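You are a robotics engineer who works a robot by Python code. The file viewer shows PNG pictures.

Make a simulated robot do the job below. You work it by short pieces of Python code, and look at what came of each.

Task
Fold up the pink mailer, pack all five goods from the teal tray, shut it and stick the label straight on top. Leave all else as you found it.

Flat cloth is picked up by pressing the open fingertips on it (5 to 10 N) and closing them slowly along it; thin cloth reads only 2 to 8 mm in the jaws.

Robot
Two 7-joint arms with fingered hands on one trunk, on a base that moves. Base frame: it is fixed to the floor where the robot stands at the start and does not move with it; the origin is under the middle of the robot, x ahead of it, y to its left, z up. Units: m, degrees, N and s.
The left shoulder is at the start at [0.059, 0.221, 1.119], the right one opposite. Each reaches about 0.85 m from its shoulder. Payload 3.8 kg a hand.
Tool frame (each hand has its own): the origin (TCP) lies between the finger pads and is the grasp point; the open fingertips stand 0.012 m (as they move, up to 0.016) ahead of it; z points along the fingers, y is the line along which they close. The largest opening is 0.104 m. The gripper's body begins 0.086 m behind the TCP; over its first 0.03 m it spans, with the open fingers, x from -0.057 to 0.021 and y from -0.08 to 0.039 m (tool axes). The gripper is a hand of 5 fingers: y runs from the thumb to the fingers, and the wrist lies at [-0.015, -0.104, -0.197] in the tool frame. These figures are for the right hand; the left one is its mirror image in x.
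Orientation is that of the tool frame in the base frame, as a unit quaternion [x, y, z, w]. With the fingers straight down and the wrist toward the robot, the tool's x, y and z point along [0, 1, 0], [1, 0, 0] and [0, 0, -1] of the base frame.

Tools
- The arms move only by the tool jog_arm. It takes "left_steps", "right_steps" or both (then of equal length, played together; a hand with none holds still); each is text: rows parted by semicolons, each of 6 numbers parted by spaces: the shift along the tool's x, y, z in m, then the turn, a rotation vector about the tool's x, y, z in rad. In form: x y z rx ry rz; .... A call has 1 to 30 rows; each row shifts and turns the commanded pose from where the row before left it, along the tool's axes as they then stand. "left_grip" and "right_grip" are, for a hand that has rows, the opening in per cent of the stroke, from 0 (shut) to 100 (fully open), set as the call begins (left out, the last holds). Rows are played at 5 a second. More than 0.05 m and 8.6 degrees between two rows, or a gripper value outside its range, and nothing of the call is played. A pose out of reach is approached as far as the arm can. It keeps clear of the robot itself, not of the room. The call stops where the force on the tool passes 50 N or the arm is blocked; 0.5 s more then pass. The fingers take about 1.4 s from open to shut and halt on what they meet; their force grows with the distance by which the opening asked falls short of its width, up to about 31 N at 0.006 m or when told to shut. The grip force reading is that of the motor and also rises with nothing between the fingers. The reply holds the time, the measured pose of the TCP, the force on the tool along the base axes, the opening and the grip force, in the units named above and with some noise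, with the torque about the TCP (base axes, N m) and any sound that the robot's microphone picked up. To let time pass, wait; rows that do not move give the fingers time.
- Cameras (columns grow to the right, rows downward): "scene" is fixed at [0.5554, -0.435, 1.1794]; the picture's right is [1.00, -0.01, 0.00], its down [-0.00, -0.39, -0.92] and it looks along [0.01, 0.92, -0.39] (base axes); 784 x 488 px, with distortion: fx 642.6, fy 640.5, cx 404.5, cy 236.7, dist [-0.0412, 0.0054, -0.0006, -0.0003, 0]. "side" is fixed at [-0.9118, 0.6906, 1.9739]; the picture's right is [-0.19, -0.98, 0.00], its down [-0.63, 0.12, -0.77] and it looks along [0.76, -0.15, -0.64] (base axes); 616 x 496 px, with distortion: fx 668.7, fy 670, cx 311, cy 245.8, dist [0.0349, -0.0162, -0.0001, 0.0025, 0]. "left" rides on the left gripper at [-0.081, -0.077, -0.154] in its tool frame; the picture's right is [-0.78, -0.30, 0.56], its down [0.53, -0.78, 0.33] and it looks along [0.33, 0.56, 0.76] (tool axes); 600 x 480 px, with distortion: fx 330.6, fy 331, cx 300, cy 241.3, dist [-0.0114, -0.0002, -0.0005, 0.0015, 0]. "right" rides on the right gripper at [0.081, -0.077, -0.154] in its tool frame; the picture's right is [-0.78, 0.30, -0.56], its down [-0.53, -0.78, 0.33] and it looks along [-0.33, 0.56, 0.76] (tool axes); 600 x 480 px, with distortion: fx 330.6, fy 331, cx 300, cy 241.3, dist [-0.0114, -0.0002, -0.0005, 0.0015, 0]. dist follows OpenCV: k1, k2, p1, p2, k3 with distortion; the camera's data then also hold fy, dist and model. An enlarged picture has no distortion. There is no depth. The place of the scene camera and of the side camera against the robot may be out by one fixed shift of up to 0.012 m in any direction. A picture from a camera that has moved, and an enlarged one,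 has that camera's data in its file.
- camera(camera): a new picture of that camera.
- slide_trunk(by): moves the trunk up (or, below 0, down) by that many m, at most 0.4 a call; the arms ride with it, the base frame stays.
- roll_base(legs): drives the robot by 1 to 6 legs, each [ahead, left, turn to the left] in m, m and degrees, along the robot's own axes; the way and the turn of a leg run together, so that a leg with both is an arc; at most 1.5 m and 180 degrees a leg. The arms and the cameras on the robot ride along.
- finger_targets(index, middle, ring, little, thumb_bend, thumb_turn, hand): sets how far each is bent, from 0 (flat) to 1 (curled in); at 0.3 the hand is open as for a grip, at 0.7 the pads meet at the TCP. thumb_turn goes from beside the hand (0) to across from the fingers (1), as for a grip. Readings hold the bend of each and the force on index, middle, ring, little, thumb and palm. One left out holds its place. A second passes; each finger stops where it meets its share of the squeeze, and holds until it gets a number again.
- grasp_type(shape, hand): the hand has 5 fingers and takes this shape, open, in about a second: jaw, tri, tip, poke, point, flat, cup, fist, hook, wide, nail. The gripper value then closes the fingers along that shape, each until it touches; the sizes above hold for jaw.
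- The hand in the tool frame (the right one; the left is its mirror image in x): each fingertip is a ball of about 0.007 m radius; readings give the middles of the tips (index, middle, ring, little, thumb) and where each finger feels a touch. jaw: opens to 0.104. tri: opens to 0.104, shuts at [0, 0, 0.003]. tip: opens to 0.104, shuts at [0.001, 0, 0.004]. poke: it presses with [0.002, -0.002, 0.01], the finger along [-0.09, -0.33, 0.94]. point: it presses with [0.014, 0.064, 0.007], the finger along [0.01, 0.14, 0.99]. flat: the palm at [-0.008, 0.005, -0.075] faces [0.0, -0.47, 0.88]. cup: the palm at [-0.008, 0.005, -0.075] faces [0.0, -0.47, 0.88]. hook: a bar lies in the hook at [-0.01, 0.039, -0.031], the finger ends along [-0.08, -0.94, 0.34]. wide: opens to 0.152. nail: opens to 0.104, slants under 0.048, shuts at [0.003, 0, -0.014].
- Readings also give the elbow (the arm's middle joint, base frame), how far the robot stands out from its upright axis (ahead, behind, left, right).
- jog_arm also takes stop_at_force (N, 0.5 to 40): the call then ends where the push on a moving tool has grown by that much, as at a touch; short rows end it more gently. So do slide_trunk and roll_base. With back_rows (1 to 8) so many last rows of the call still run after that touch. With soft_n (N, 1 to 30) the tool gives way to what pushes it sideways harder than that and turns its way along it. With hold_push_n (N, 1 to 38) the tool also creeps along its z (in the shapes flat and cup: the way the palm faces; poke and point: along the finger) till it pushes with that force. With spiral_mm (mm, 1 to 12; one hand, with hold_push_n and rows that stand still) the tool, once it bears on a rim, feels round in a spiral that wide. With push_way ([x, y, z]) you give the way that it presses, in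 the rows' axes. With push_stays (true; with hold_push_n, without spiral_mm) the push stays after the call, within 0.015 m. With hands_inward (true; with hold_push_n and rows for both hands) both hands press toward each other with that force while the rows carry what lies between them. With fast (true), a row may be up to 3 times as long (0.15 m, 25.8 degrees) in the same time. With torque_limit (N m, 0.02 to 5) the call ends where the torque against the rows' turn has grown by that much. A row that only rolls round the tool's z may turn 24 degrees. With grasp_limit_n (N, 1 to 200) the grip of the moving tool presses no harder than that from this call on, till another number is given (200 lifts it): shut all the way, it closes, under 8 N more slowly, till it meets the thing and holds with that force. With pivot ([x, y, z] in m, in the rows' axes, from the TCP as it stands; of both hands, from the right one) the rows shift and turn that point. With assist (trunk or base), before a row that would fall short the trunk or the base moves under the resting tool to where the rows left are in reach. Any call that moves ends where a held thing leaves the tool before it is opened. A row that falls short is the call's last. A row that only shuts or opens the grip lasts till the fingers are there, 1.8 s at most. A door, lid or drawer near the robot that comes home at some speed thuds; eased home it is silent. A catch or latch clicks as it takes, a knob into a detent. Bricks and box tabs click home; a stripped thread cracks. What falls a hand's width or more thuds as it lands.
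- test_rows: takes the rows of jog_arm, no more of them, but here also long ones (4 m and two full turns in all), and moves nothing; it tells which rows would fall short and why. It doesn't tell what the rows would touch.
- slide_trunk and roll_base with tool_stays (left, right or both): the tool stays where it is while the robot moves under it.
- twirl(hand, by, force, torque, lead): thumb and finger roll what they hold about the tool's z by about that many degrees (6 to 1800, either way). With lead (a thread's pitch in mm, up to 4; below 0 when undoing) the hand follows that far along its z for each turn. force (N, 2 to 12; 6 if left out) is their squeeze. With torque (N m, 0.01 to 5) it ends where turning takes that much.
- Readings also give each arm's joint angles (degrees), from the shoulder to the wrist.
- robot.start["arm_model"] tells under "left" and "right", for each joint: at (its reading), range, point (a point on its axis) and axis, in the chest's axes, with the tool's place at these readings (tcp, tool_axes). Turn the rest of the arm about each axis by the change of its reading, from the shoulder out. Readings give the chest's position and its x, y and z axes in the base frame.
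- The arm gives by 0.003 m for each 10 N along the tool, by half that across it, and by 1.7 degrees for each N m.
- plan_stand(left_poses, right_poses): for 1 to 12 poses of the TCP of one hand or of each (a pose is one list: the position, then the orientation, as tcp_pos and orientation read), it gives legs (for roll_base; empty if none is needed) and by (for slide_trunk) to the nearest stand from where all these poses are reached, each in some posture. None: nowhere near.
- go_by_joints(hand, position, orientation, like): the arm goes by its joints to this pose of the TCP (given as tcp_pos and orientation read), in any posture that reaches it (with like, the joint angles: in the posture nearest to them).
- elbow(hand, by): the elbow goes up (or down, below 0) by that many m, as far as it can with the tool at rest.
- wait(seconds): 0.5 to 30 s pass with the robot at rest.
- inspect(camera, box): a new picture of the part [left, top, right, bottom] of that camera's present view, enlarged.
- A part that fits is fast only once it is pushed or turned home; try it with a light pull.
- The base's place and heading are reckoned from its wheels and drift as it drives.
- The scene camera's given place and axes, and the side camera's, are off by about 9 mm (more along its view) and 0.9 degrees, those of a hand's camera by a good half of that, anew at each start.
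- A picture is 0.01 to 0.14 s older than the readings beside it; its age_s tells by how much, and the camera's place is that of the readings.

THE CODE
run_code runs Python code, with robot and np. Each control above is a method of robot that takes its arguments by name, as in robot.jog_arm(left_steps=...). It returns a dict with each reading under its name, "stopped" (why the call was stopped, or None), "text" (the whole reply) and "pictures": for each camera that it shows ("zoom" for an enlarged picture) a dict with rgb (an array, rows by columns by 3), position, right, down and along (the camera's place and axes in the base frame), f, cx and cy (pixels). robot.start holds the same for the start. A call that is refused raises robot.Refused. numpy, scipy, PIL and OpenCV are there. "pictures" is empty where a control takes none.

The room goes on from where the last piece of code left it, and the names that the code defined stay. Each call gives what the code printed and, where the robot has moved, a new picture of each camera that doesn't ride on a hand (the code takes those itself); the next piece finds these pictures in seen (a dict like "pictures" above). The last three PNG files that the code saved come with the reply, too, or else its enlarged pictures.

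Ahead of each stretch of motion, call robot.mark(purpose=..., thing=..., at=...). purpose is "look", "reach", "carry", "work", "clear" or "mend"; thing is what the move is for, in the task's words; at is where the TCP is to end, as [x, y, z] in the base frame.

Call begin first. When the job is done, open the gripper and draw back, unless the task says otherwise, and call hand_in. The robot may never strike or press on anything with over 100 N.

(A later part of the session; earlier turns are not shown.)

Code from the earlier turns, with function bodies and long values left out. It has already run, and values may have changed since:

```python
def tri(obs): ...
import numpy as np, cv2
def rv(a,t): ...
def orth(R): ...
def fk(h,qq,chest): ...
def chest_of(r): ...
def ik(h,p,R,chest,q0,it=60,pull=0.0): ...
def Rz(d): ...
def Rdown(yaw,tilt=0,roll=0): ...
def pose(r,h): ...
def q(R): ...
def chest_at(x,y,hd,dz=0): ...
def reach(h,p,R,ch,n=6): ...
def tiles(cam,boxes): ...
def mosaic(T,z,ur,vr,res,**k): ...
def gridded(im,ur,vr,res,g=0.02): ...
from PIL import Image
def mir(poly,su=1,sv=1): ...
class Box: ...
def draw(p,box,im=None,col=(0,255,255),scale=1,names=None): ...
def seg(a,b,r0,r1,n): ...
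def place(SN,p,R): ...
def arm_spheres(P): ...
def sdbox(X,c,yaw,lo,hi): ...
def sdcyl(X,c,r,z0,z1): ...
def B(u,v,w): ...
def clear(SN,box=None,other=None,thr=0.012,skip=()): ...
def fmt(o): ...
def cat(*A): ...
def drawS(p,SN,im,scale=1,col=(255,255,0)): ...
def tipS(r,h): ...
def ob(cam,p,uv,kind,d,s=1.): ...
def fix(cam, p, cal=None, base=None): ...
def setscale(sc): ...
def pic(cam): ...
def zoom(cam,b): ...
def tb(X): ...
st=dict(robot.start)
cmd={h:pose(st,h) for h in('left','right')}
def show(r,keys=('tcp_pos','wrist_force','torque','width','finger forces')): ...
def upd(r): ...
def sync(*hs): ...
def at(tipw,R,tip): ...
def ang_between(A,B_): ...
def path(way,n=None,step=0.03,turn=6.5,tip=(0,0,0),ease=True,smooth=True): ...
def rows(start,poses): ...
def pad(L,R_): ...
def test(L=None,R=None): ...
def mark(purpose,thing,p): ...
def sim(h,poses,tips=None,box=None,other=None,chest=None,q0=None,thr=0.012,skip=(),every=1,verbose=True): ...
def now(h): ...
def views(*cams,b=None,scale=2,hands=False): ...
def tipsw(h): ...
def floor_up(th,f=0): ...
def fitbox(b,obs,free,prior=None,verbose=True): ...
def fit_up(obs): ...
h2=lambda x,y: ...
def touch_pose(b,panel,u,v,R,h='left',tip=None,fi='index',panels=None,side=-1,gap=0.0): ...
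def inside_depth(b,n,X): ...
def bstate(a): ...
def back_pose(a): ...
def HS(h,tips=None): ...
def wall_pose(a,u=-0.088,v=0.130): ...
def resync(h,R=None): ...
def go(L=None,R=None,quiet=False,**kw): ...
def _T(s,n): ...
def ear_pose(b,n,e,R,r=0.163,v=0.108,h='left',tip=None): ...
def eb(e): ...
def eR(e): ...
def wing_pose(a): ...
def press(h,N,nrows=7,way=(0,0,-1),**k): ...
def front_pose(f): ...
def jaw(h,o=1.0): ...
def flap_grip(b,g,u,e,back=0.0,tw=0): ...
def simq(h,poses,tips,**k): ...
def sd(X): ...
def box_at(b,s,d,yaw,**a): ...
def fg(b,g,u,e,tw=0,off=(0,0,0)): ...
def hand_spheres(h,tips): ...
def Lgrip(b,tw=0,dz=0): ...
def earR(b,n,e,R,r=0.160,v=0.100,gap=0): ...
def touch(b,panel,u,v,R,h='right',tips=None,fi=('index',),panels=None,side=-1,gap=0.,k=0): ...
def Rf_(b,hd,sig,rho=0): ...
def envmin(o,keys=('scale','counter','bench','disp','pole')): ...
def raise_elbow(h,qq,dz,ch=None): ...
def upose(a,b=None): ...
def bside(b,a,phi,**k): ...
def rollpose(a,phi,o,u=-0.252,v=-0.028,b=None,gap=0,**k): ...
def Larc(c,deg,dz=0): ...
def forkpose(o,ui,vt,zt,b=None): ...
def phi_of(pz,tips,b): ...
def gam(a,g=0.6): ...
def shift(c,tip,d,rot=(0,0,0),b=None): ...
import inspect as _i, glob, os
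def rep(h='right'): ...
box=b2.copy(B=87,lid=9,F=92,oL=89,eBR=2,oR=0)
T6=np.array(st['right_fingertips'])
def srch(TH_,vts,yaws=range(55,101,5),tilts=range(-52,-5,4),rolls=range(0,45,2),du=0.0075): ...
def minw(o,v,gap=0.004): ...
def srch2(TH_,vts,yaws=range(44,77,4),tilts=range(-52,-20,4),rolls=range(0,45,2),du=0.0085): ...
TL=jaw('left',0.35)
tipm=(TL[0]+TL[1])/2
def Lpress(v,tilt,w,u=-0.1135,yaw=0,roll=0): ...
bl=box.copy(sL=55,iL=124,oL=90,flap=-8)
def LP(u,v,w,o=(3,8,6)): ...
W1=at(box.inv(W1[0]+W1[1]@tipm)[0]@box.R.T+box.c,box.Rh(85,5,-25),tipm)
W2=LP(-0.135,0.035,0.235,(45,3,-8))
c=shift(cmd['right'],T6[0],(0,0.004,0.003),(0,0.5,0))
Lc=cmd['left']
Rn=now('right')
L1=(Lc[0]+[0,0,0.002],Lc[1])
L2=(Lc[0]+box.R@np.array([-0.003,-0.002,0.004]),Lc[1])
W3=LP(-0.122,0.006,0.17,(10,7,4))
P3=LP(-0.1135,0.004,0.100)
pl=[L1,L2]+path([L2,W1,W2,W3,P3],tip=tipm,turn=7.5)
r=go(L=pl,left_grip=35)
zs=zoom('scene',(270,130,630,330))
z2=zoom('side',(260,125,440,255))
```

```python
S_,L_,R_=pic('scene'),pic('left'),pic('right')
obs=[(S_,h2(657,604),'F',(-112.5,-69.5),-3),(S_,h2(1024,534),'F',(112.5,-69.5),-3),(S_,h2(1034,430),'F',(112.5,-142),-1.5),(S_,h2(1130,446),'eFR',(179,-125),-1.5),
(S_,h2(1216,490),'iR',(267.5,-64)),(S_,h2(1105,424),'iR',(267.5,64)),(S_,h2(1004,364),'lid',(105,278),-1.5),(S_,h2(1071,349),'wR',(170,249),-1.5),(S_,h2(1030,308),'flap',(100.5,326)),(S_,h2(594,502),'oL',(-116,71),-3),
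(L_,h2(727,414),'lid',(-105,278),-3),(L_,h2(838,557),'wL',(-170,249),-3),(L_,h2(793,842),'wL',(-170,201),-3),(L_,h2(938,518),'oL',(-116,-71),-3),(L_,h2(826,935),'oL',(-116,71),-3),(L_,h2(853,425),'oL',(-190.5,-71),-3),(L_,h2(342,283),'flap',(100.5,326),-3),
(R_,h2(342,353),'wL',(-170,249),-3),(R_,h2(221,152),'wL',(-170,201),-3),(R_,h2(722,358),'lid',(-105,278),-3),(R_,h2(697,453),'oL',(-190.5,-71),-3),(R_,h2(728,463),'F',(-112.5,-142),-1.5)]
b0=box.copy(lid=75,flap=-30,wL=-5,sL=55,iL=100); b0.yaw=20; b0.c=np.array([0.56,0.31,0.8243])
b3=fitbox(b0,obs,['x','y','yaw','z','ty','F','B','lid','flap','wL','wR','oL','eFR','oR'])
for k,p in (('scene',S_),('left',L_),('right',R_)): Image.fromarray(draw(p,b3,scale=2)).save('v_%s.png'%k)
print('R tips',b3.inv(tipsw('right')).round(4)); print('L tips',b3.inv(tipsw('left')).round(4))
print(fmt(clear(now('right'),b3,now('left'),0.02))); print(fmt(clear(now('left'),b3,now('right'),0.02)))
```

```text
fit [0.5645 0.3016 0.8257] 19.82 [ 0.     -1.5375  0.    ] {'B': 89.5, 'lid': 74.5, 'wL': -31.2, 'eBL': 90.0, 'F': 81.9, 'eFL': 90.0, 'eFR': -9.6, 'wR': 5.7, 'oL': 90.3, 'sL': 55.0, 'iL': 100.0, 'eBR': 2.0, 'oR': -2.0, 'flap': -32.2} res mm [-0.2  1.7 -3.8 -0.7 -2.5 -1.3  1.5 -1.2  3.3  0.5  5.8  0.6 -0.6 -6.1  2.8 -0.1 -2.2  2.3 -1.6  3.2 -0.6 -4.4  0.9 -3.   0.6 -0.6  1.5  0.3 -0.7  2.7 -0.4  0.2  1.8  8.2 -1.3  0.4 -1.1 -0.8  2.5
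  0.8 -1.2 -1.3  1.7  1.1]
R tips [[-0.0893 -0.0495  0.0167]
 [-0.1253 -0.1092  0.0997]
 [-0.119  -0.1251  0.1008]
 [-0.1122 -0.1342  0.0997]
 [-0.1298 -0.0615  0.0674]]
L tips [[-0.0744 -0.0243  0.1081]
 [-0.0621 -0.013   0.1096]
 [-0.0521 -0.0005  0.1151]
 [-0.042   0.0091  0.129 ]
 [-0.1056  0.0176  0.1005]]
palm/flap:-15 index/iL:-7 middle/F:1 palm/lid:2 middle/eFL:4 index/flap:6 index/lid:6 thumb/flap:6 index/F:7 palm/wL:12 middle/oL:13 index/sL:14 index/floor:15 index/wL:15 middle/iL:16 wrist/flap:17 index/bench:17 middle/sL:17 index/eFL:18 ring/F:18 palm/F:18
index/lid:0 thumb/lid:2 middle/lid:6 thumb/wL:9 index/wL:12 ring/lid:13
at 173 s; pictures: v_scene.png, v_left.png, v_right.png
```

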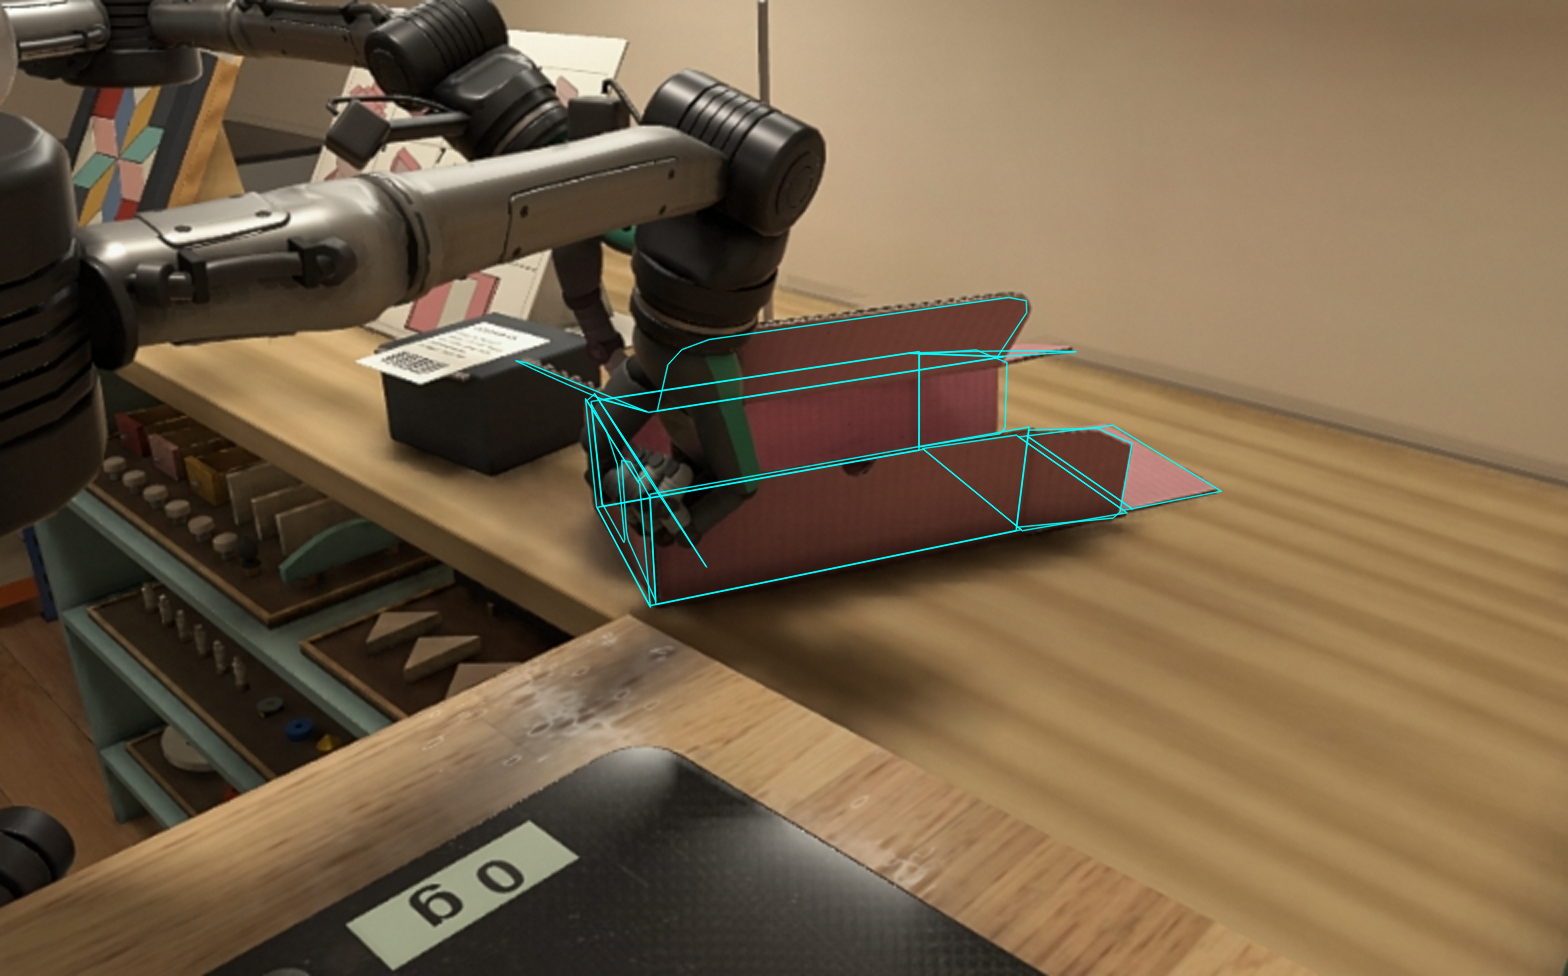

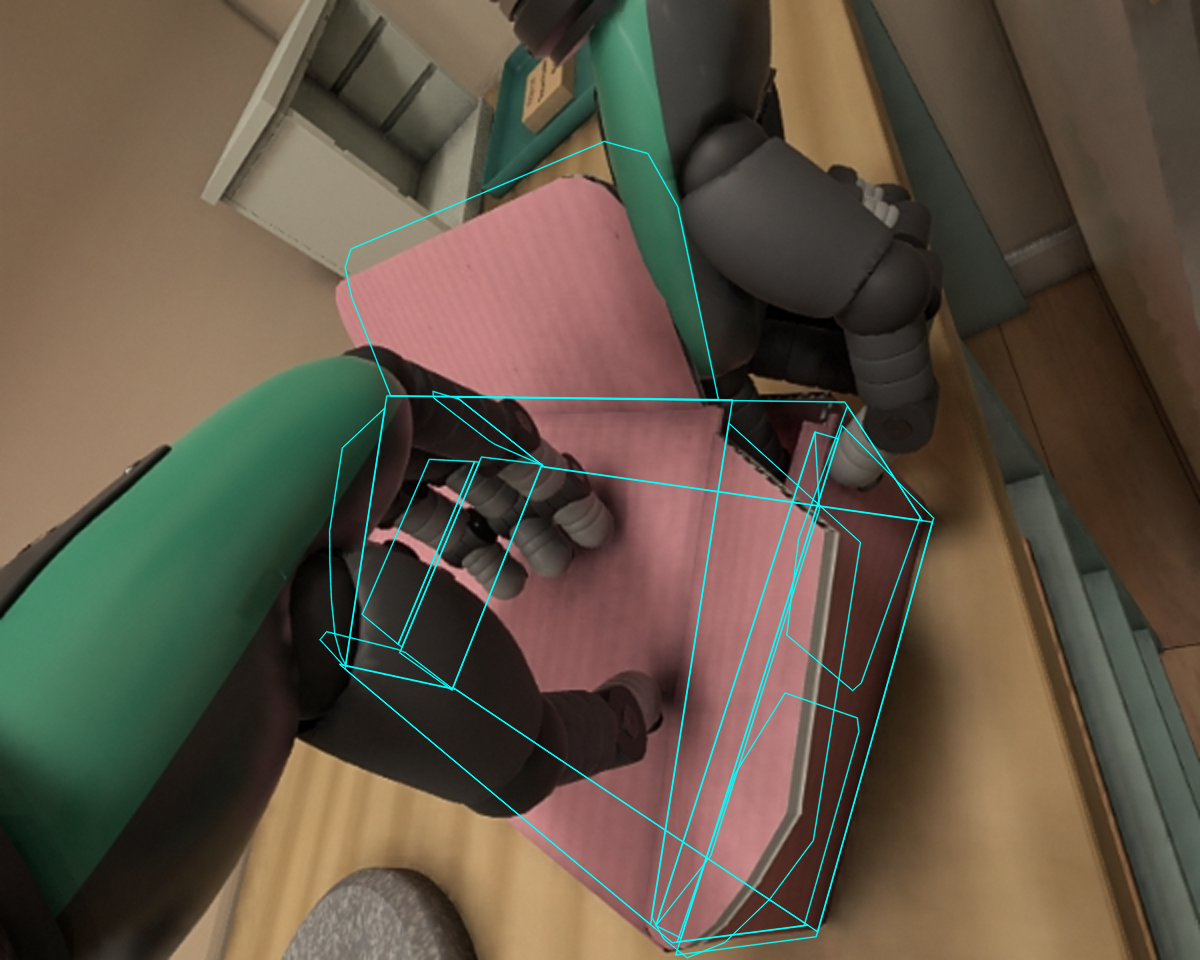

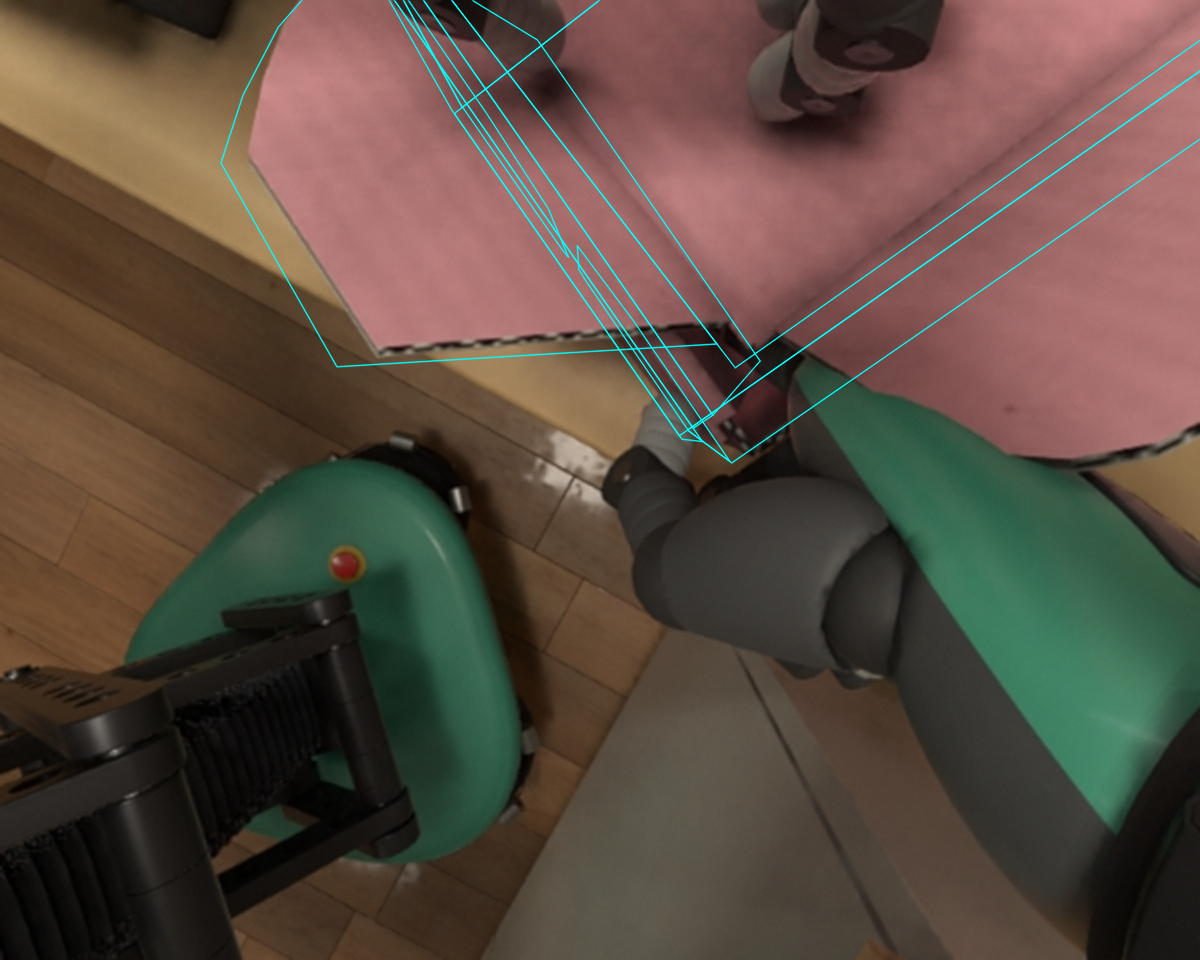

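```python
zr=zoom('right',(290,130,440,250)); Image.fromarray(cv2.resize(gam(zr['rgb']),None,fx=2,fy=2,interpolation=cv2.INTER_CUBIC)).save('zr.png')
zl=zoom('left',(330,165,480,285)); Image.fromarray(cv2.resize(gam(zl['rgb']),None,fx=2,fy=2,interpolation=cv2.INTER_CUBIC)).save('zl.png')
z2=zoom('side',(340,190,410,250)); Image.fromarray(cv2.resize(gam(z2['rgb']),None,fx=2,fy=2,interpolation=cv2.INTER_CUBIC)).save('z2.png')
S,N=now('right')
for n in ['index','middle','ring','thumb','palm','wrist','cam']:
    X=b3.inv(S[N==n][:,:3]); print(n,X[0].round(3),X[len(X)//3].round(3),X[-1].round(3))
print((b3.R.T@cmd['right'][1]).round(2))
```

```text
index [-0.095 -0.075  0.1  ] [-0.086 -0.058  0.061] [-0.087 -0.044  0.02 ]
middle [-0.085 -0.093  0.092] [-0.124 -0.095  0.062] [-0.126 -0.108  0.1  ]
ring [-0.082 -0.112  0.088] [-0.12  -0.112  0.061] [-0.119 -0.124  0.101]
thumb [-0.125 -0.108  0.138] [-0.16  -0.112  0.109] [-0.179 -0.105  0.067]
palm [-0.096 -0.079  0.109] [-0.094 -0.111  0.129] [-0.1   -0.151  0.163]
wrist [-0.1   -0.143  0.198] [-0.097 -0.149  0.218] [-0.09  -0.161  0.258]
cam [-0.107 -0.118  0.231] [-0.119 -0.089  0.24 ] [-0.13  -0.061  0.249]
[[-0.3   0.63 -0.71]
 [ 0.9   0.44  0.02]
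 [ 0.33 -0.63 -0.7 ]]
at 173 s; pictures: zr.png, zl.png, z2.png
```

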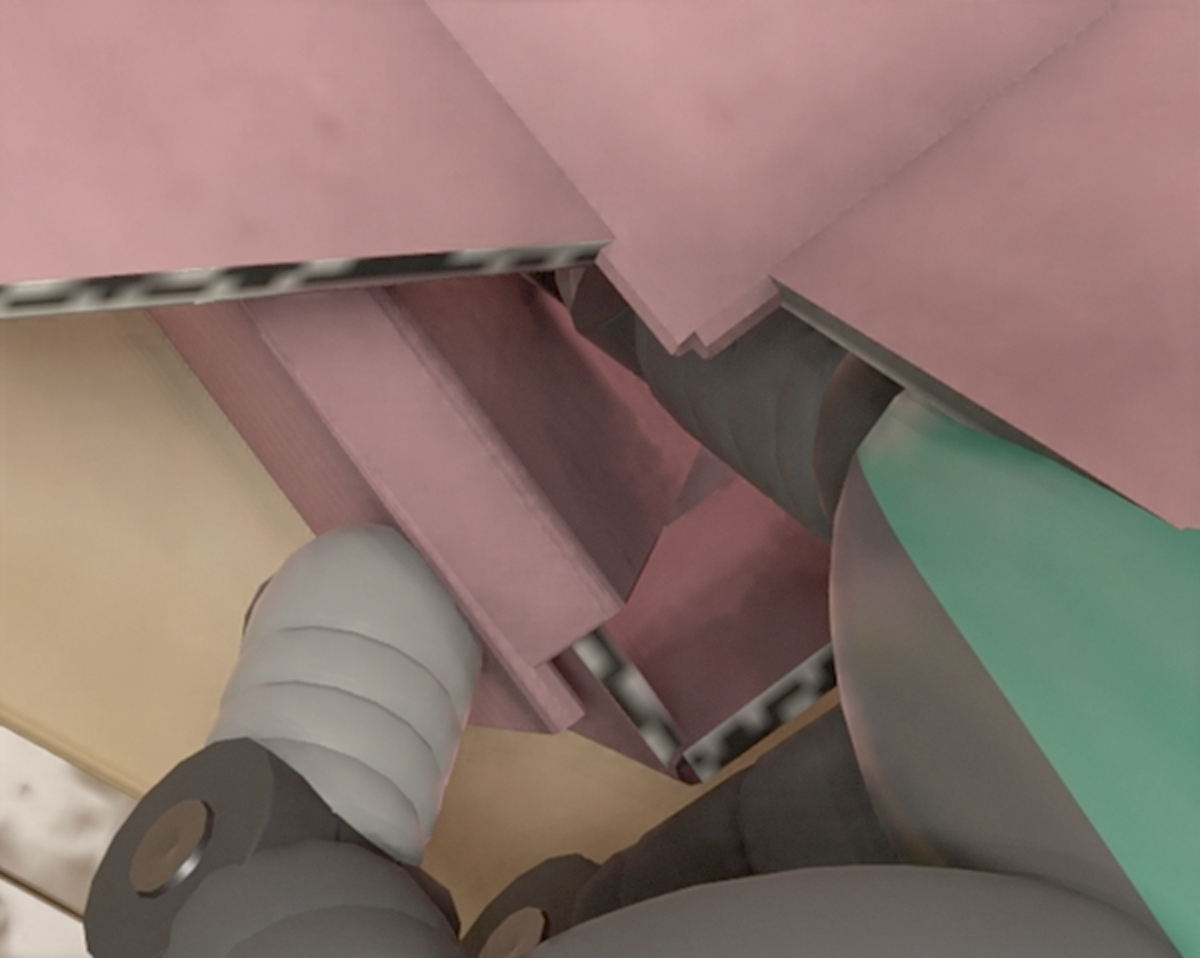

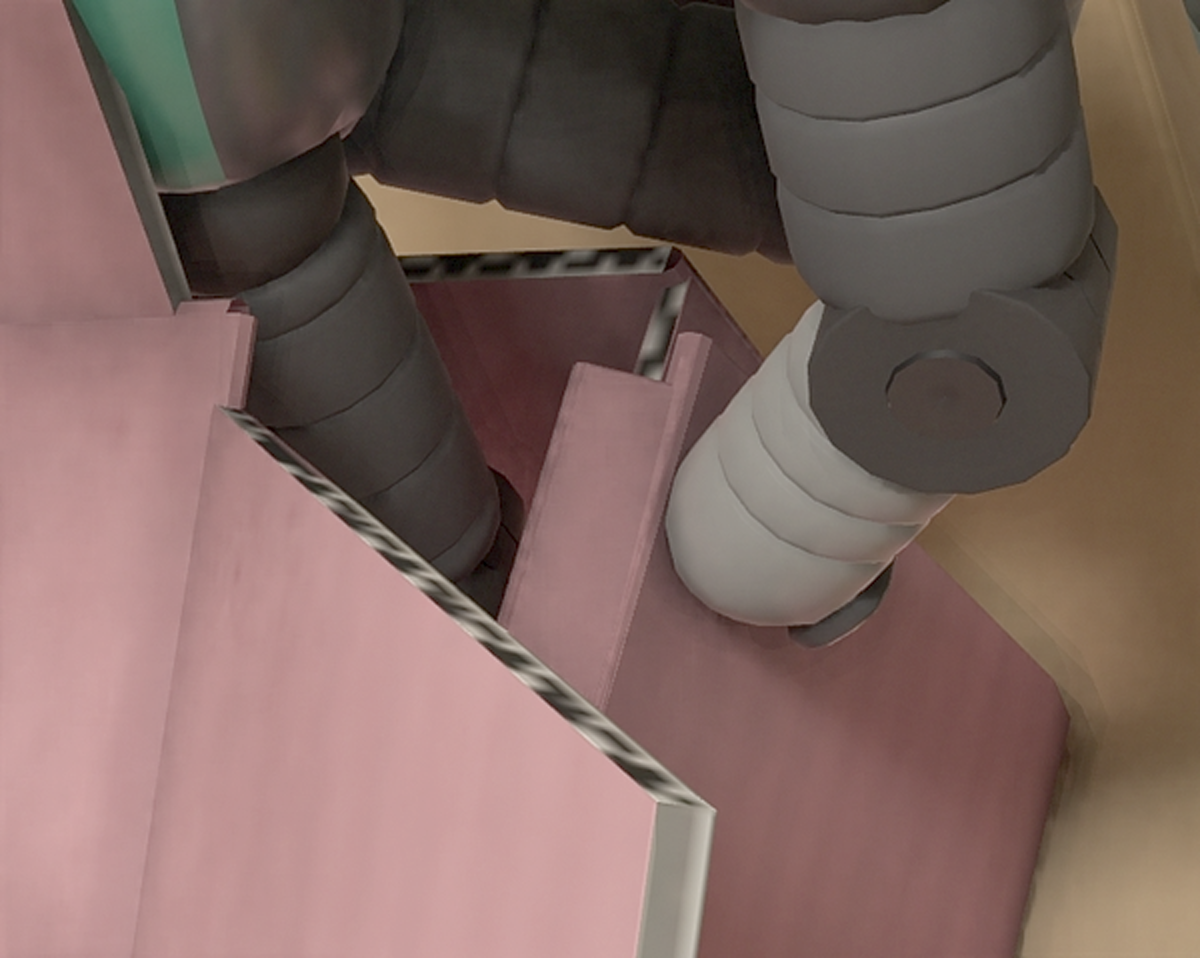

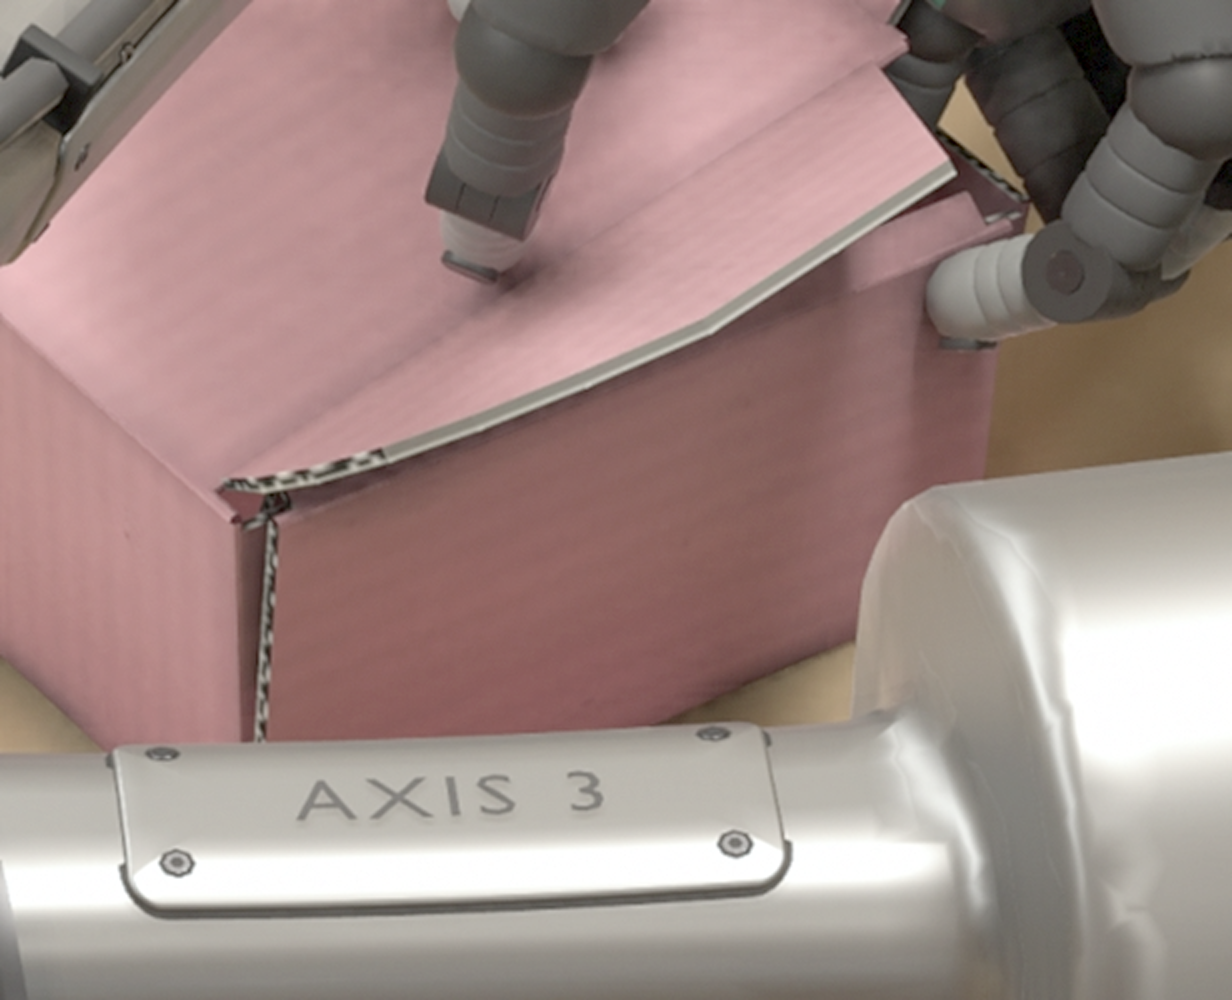

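```python
box=b3.copy(sL=80,iL=83); box.tilt=np.zeros(3); box.c[2]=0.8243
mark('mend','pink mailer: press left inner wall out until its tabs lock',cmd['right'][0])
r=upd(robot.finger_targets(index=0.25,hand='right')); print(r['text'][:60],[ (k,v) for k,v in r.items() if k not in robot.start and k!='pictures']); print(st['right_bend'],st['right_fingertips'][0]); rep(); print(st['left_finger forces'])
zr=zoom('right',(290,130,440,250)); Image.fromarray(cv2.resize(gam(zr['rgb']),None,fx=1.5,fy=1.5,interpolation=cv2.INTER_CUBIC)).save('zr.png')
zl=zoom('left',(330,165,480,285)); Image.fromarray(cv2.resize(gam(zl['rgb']),None,fx=1.5,fy=1.5,interpolation=cv2.INTER_CUBIC)).save('zl.png')
```

```text
t: 174.3
left_tcp_pos: [0.4842, 0.2721, 0.9317]
left_orienta [('left_mean force', [2.04, 3.63, 9.57]), ('left_touch', [[-0.0101, 0.0271, 0.0125], None, None, None, None]), ('right_mean force', [-1.85, -3.42, 0.23]), ('right_touch', [[0.0139, 0.088, -0.014], None, None, None, None])]
[0.04, 1.0, 1.0, 1.0, 1.0, 0.78] [0.0131, 0.0912, -0.0182]
right tip [-0.0917 -0.0441  0.0212] F box [-2.9 -2.6  0.2] ff [3.0, 0.0, 0.0, 0.1, 0.0, 6.4] touch [0.0139, 0.088, -0.014] Ltq [-0.15, -0.19, 0.12] LF [3.6 2.7 9.8] snd []
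[10.1, 0.0, 0.1, 0.0, 0.0, 0.0]
at 174 s; pictures: scene, side, zr.png, zl.png
```

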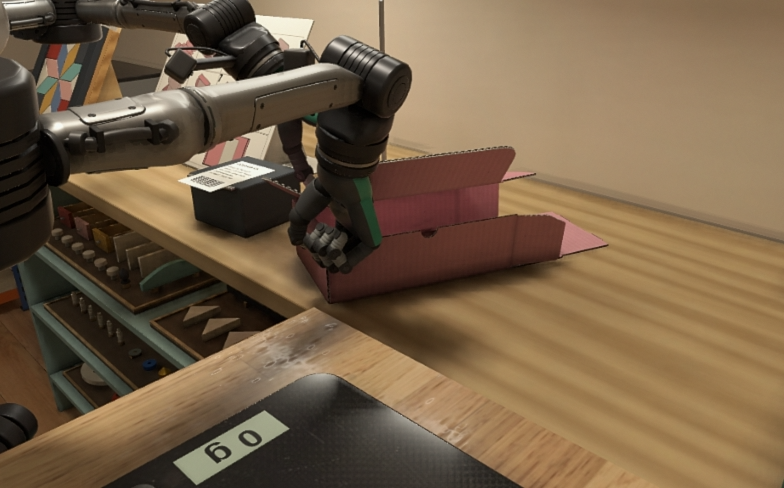

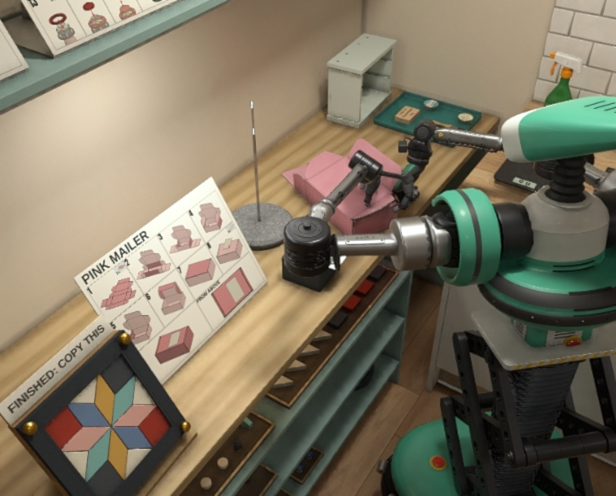

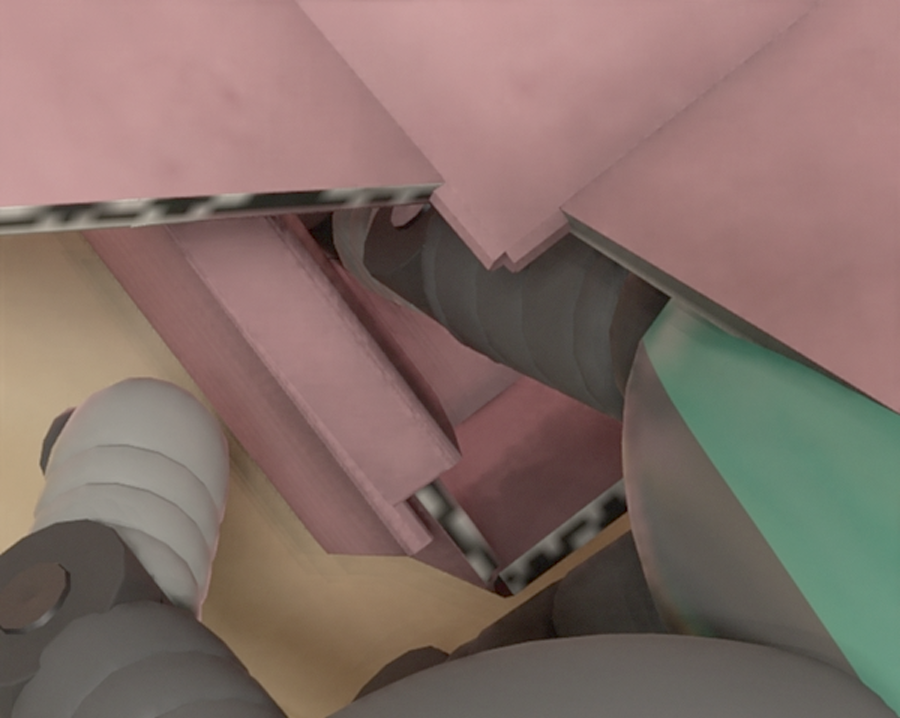

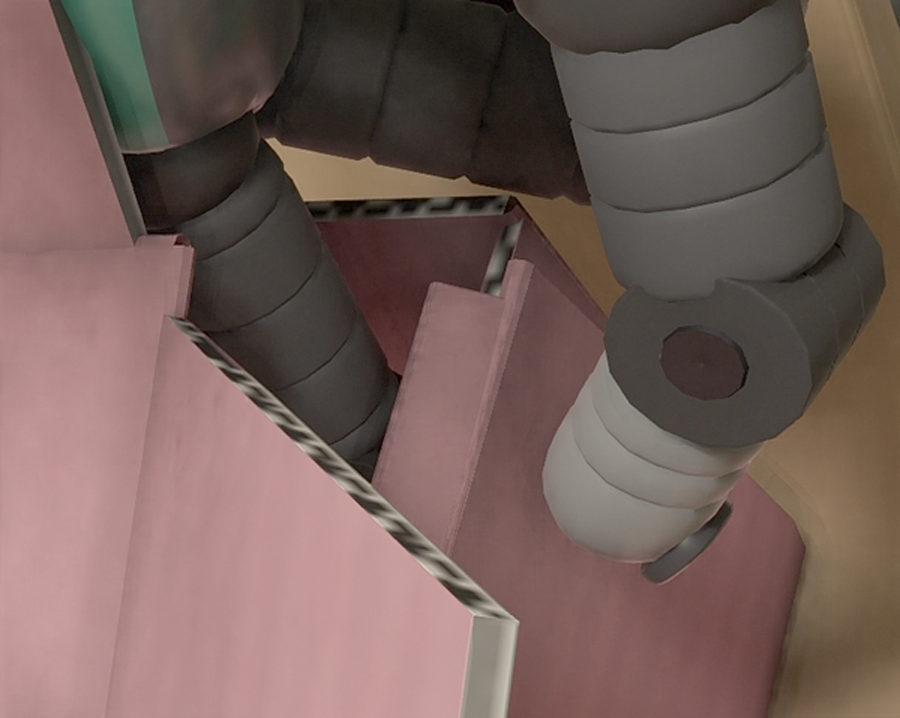

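```python
def snd(r): 
    for ln in r['text'].split('\n'):
        if any(w in ln.lower() for w in('click','sound','heard','thud','microphone')): print('  SOUND:',ln)
def zz(f=1.5):
    zr=zoom('right',(290,130,440,250)); Image.fromarray(cv2.resize(gam(zr['rgb']),None,fx=f,fy=f,interpolation=cv2.INTER_CUBIC)).save('zr.png')
    zl=zoom('left',(330,165,480,285)); Image.fromarray(cv2.resize(gam(zl['rgb']),None,fx=f,fy=f,interpolation=cv2.INTER_CUBIC)).save('zl.png')
r=upd(robot.wait(seconds=1.0)); snd(r); print(st['right_bend'],st['right_fingertips'][0],st['right_fingertips'][4]); rep(); print(st['left_finger forces']); zz()
```

```text
[0.04, 1.0, 1.0, 1.0, 1.0, 0.78] [0.0131, 0.0912, -0.0182] [0.0286, 0.0307, -0.0283]
right tip [-0.092  -0.0441  0.0209] F box [-2.  -2.  -0.3] ff [2.8, 0.0, 0.0, 0.1, 0.0, 6.4] touch [0.0139, 0.0878, -0.0148] Ltq [-0.17, -0.26, 0.14] LF [3.7 1.7 8.5] snd []
[10.0, 0.1, 0.0, 0.0, 0.1, 0.0]
at 175 s; pictures: scene, side, zr.png, zl.png
```

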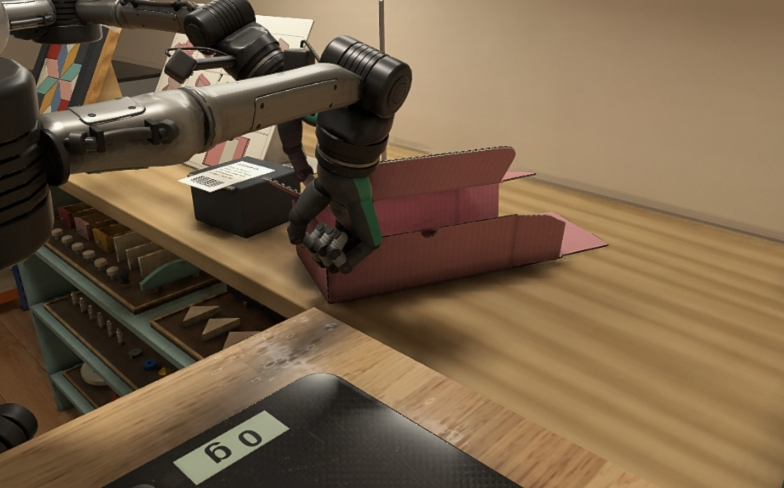

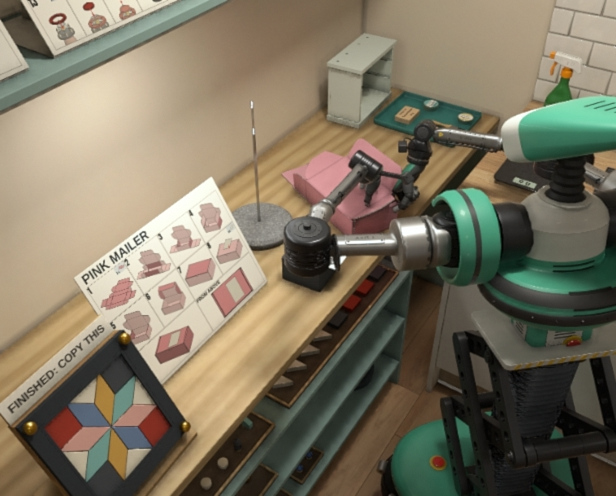

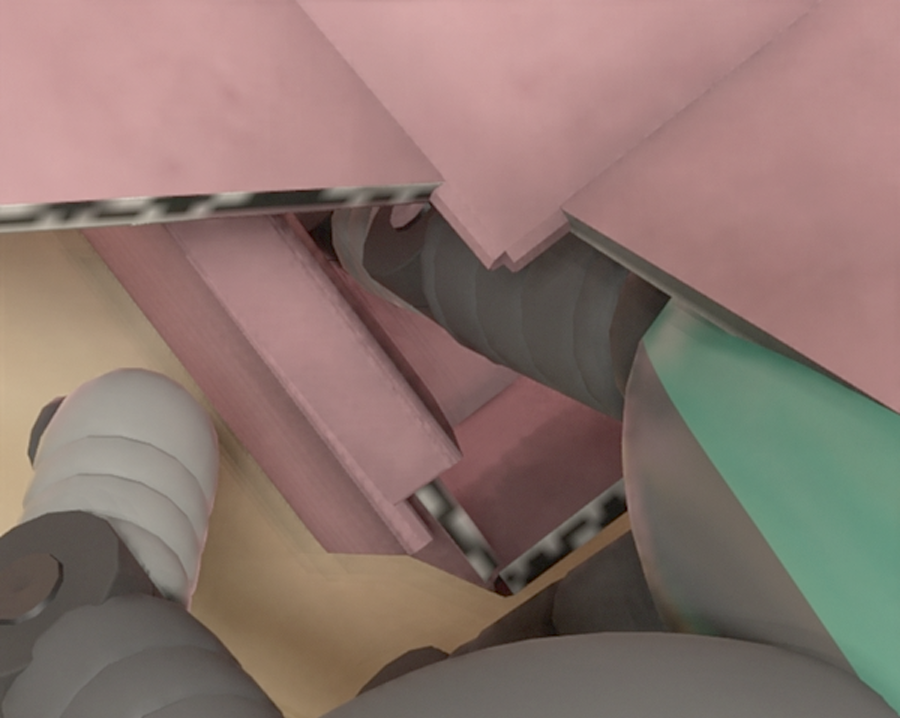

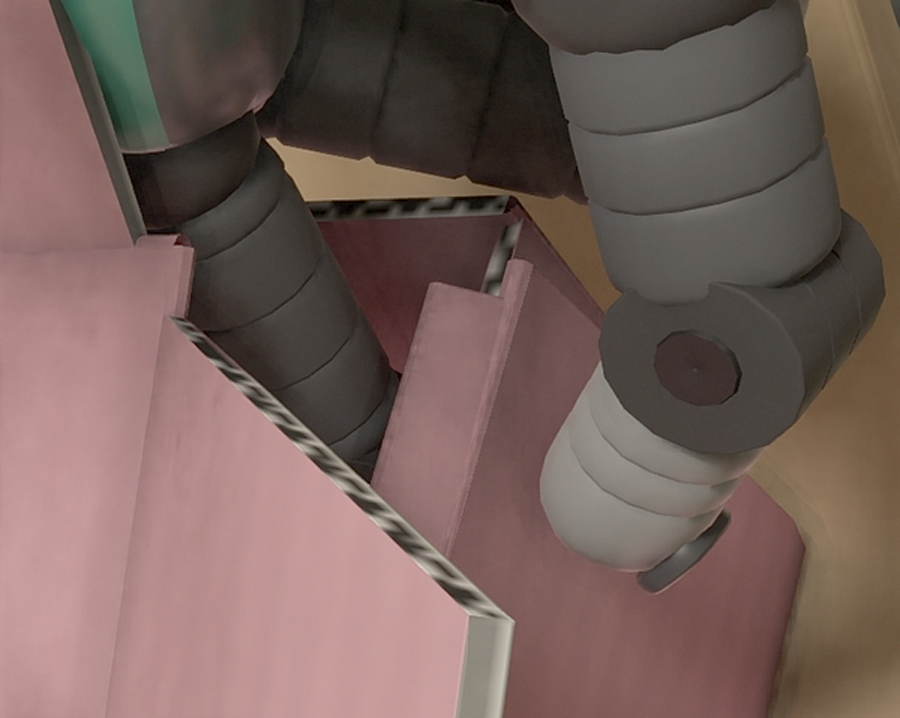

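```python
zr=zoom('right',(290,130,440,250)); zl=zoom('left',(330,165,480,285))
hf=lambda x,y,f:(np.array([x,y])+0.5)/f-0.5
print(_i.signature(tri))
for n,a,b in[('spine in',(460,462),(430,283)),('spine out',(395,503),(500,294)),('oL top',(415,553),(533,262)),('F top',(503,570),(505,214)),('oL bot',(328,552),(803,543)),('lid corner',(497,265),(192,250))]:
    X,res=tri([(zr,hf(*a,1.5)),(zl,hf(*b,1.5))]); print(n,box.inv(X).round(4),np.round(res,4))
```

```text
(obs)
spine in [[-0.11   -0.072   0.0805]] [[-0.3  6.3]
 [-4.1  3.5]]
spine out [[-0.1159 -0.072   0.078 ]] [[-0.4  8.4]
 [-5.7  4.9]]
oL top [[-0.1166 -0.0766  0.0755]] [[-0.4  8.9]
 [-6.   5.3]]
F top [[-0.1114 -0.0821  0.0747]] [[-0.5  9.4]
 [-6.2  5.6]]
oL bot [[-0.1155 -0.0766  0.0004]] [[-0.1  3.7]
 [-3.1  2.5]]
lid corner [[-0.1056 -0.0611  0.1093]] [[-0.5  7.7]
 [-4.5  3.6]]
at 175 s; pictures: 433_zoom.png, 435_zoom.png
```

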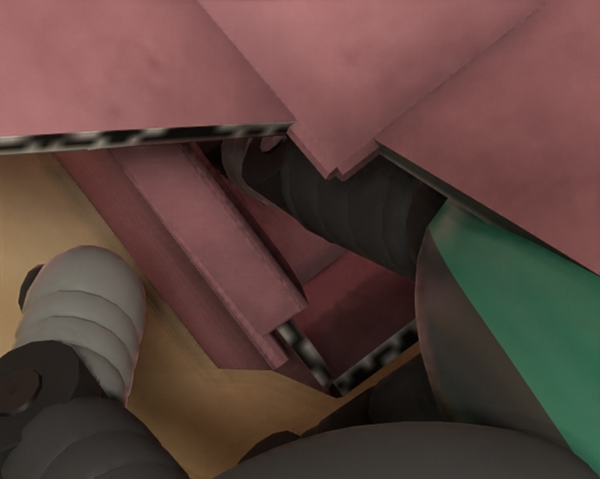

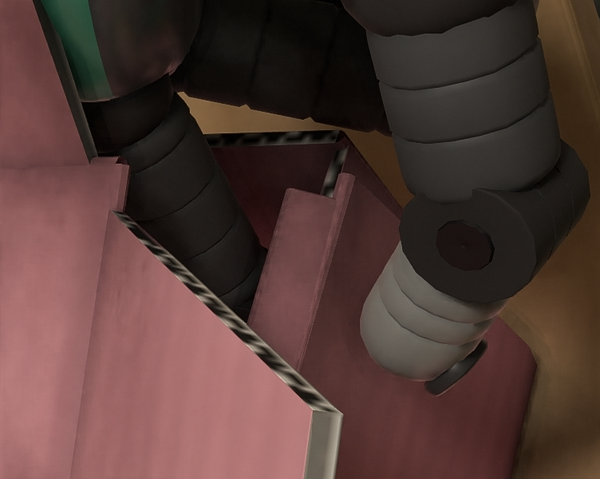

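```python
box.c=box.P(0.0037,-0.004,0)
TI_=np.array(st['right_fingertips'][0])
c=shift(cmd['right'],TI_,(-0.0105,0.001,-0.001),(0,4.0,0))
mark('mend','pink mailer: press left inner wall out until its tabs lock',c[0])
r=go(R=path([cmd['right'],c],n=6,tip=TI_)+[c]*3,quiet=True); print(r['stopped']); snd(r); print(st['right_bend'],st['right_fingertips'][0]); rep(); print(st['left_finger forces']); zz()
```

```text
None
[0.04, 1.0, 1.0, 1.0, 1.0, 0.78] [0.0118, 0.0913, -0.0175]
right tip [-0.1061 -0.0406  0.0195] F box [ 0.9 -2.9 -2.6] ff [3.1, 0.0, 0.0, 0.0, 0.0, 4.6] touch [0.0133, 0.088, -0.0138] Ltq [-0.16, -0.1, -0.03] LF [-1.   1.4  8. ] snd []
[8.9, 0.0, 0.1, 0.1, 0.0, 0.0]
at 177 s; pictures: scene, side, zr.png, zl.png
```

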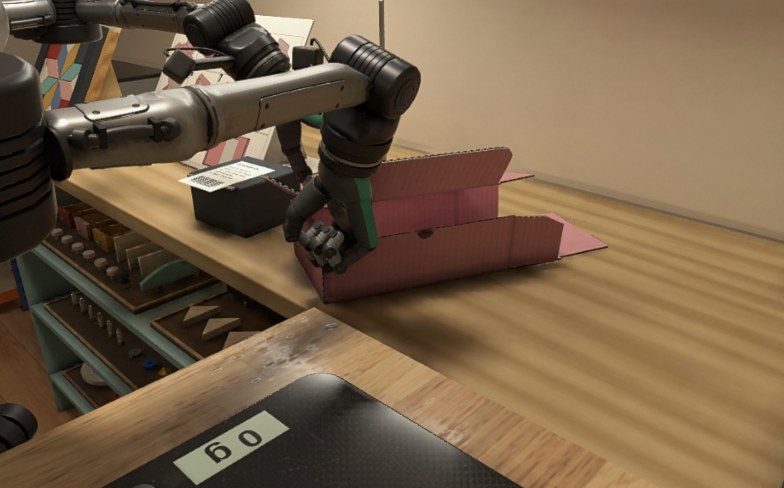

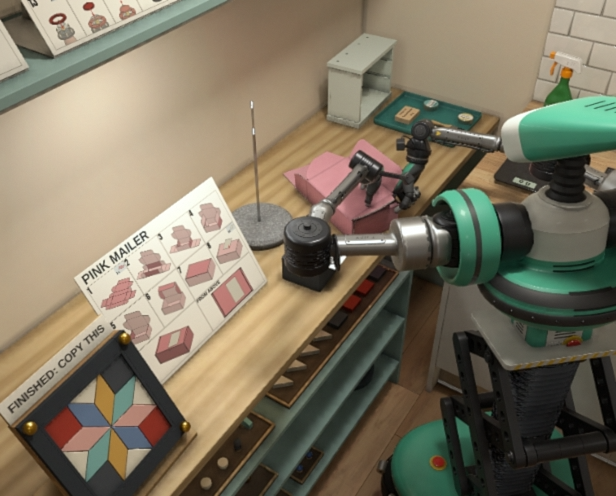

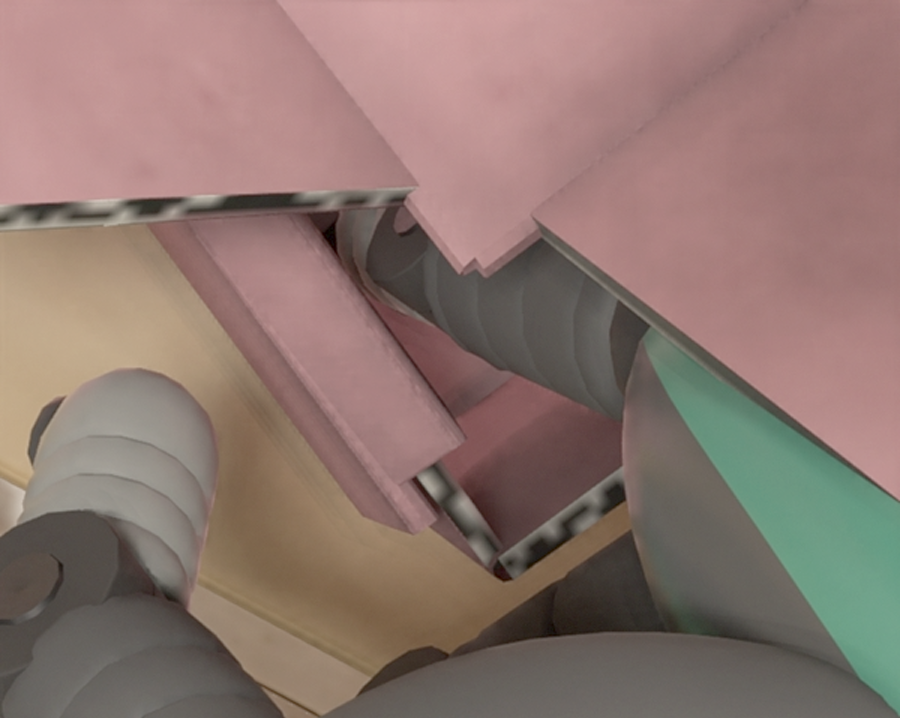

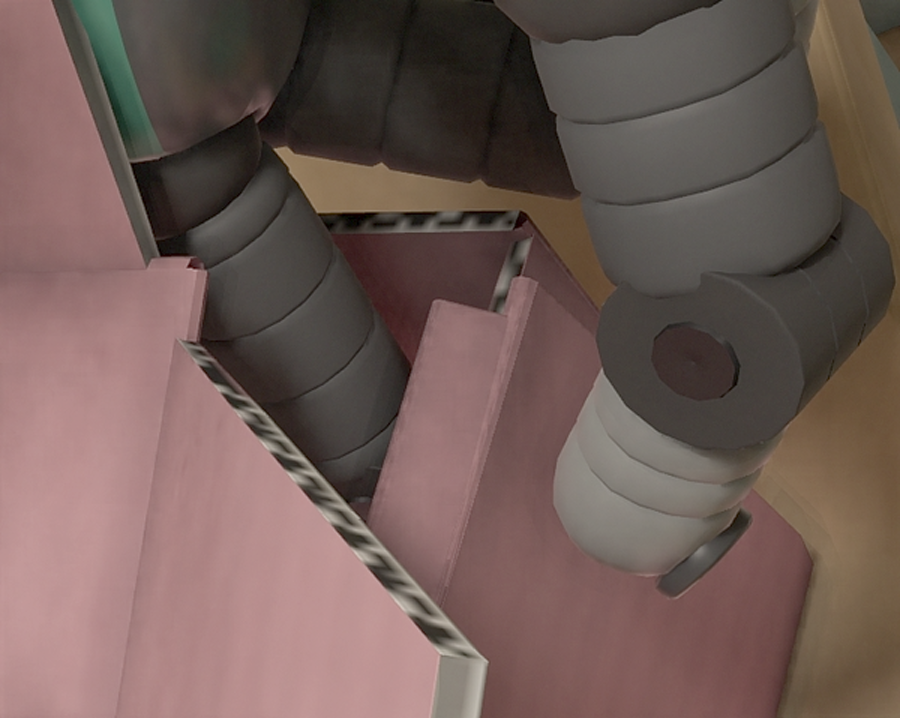

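```python
zr=zoom('right',(290,130,440,250)); zl=zoom('left',(330,165,480,285))
def tris(L,f=1.5):
    for n,a,b in L:
        X,res=tri([(zr,hf(*a,f)),(zl,hf(*b,f))]); print(n,box.inv(X).round(4),np.round(res,1).ravel())
tris([('spine in',(465,440),(435,300)),('spine out',(400,484),(506,312)),('oL top',(419,533),(536,279)),('F top',(500,555),(510,228)),('oL bot',(364,516),(812,555)),('lid corner',(470,272),(205,272))])
print(box.inv(tipsw('right')).round(4),box.inv(tipsw('left')).round(4))
z2=zoom('side',(335,190,405,250)); Image.fromarray(cv2.resize(gam(z2['rgb']),None,fx=2,fy=2,interpolation=cv2.INTER_CUBIC)).save('z2.png')
V=views('left','right')
```

```text
spine in [[-0.118  -0.0663  0.0811]] [ 0.   0.2 -0.1  0.1]
spine out [[-0.124  -0.0664  0.0785]] [ 0.   1.2 -0.7  0.7]
oL top [[-0.1249 -0.0707  0.0768]] [ 0.   1.3 -0.8  0.8]
F top [[-0.1206 -0.076   0.0769]] [ 0.   1.5 -0.9  0.9]
oL bot [[-0.1246 -0.0709  0.0025]] [-0.  -0.9  0.7 -0.6]
lid corner [[-0.1142 -0.0557  0.109 ]] [-0.  -3.7  2.  -1.9]
[[-0.1061 -0.0406  0.0195]
 [-0.1312 -0.1041  0.1038]
 [-0.1249 -0.1201  0.1045]
 [-0.1182 -0.1291  0.1031]
 [-0.14   -0.0525  0.0723]] [[-0.0782 -0.0195  0.1073]
 [-0.0643 -0.0099  0.11  ]
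 [-0.0543  0.0026  0.1154]
 [-0.044   0.0122  0.1292]
 [-0.108   0.0206  0.1014]]
at 177 s; pictures: z2.png, v_left.png, v_right.png
```

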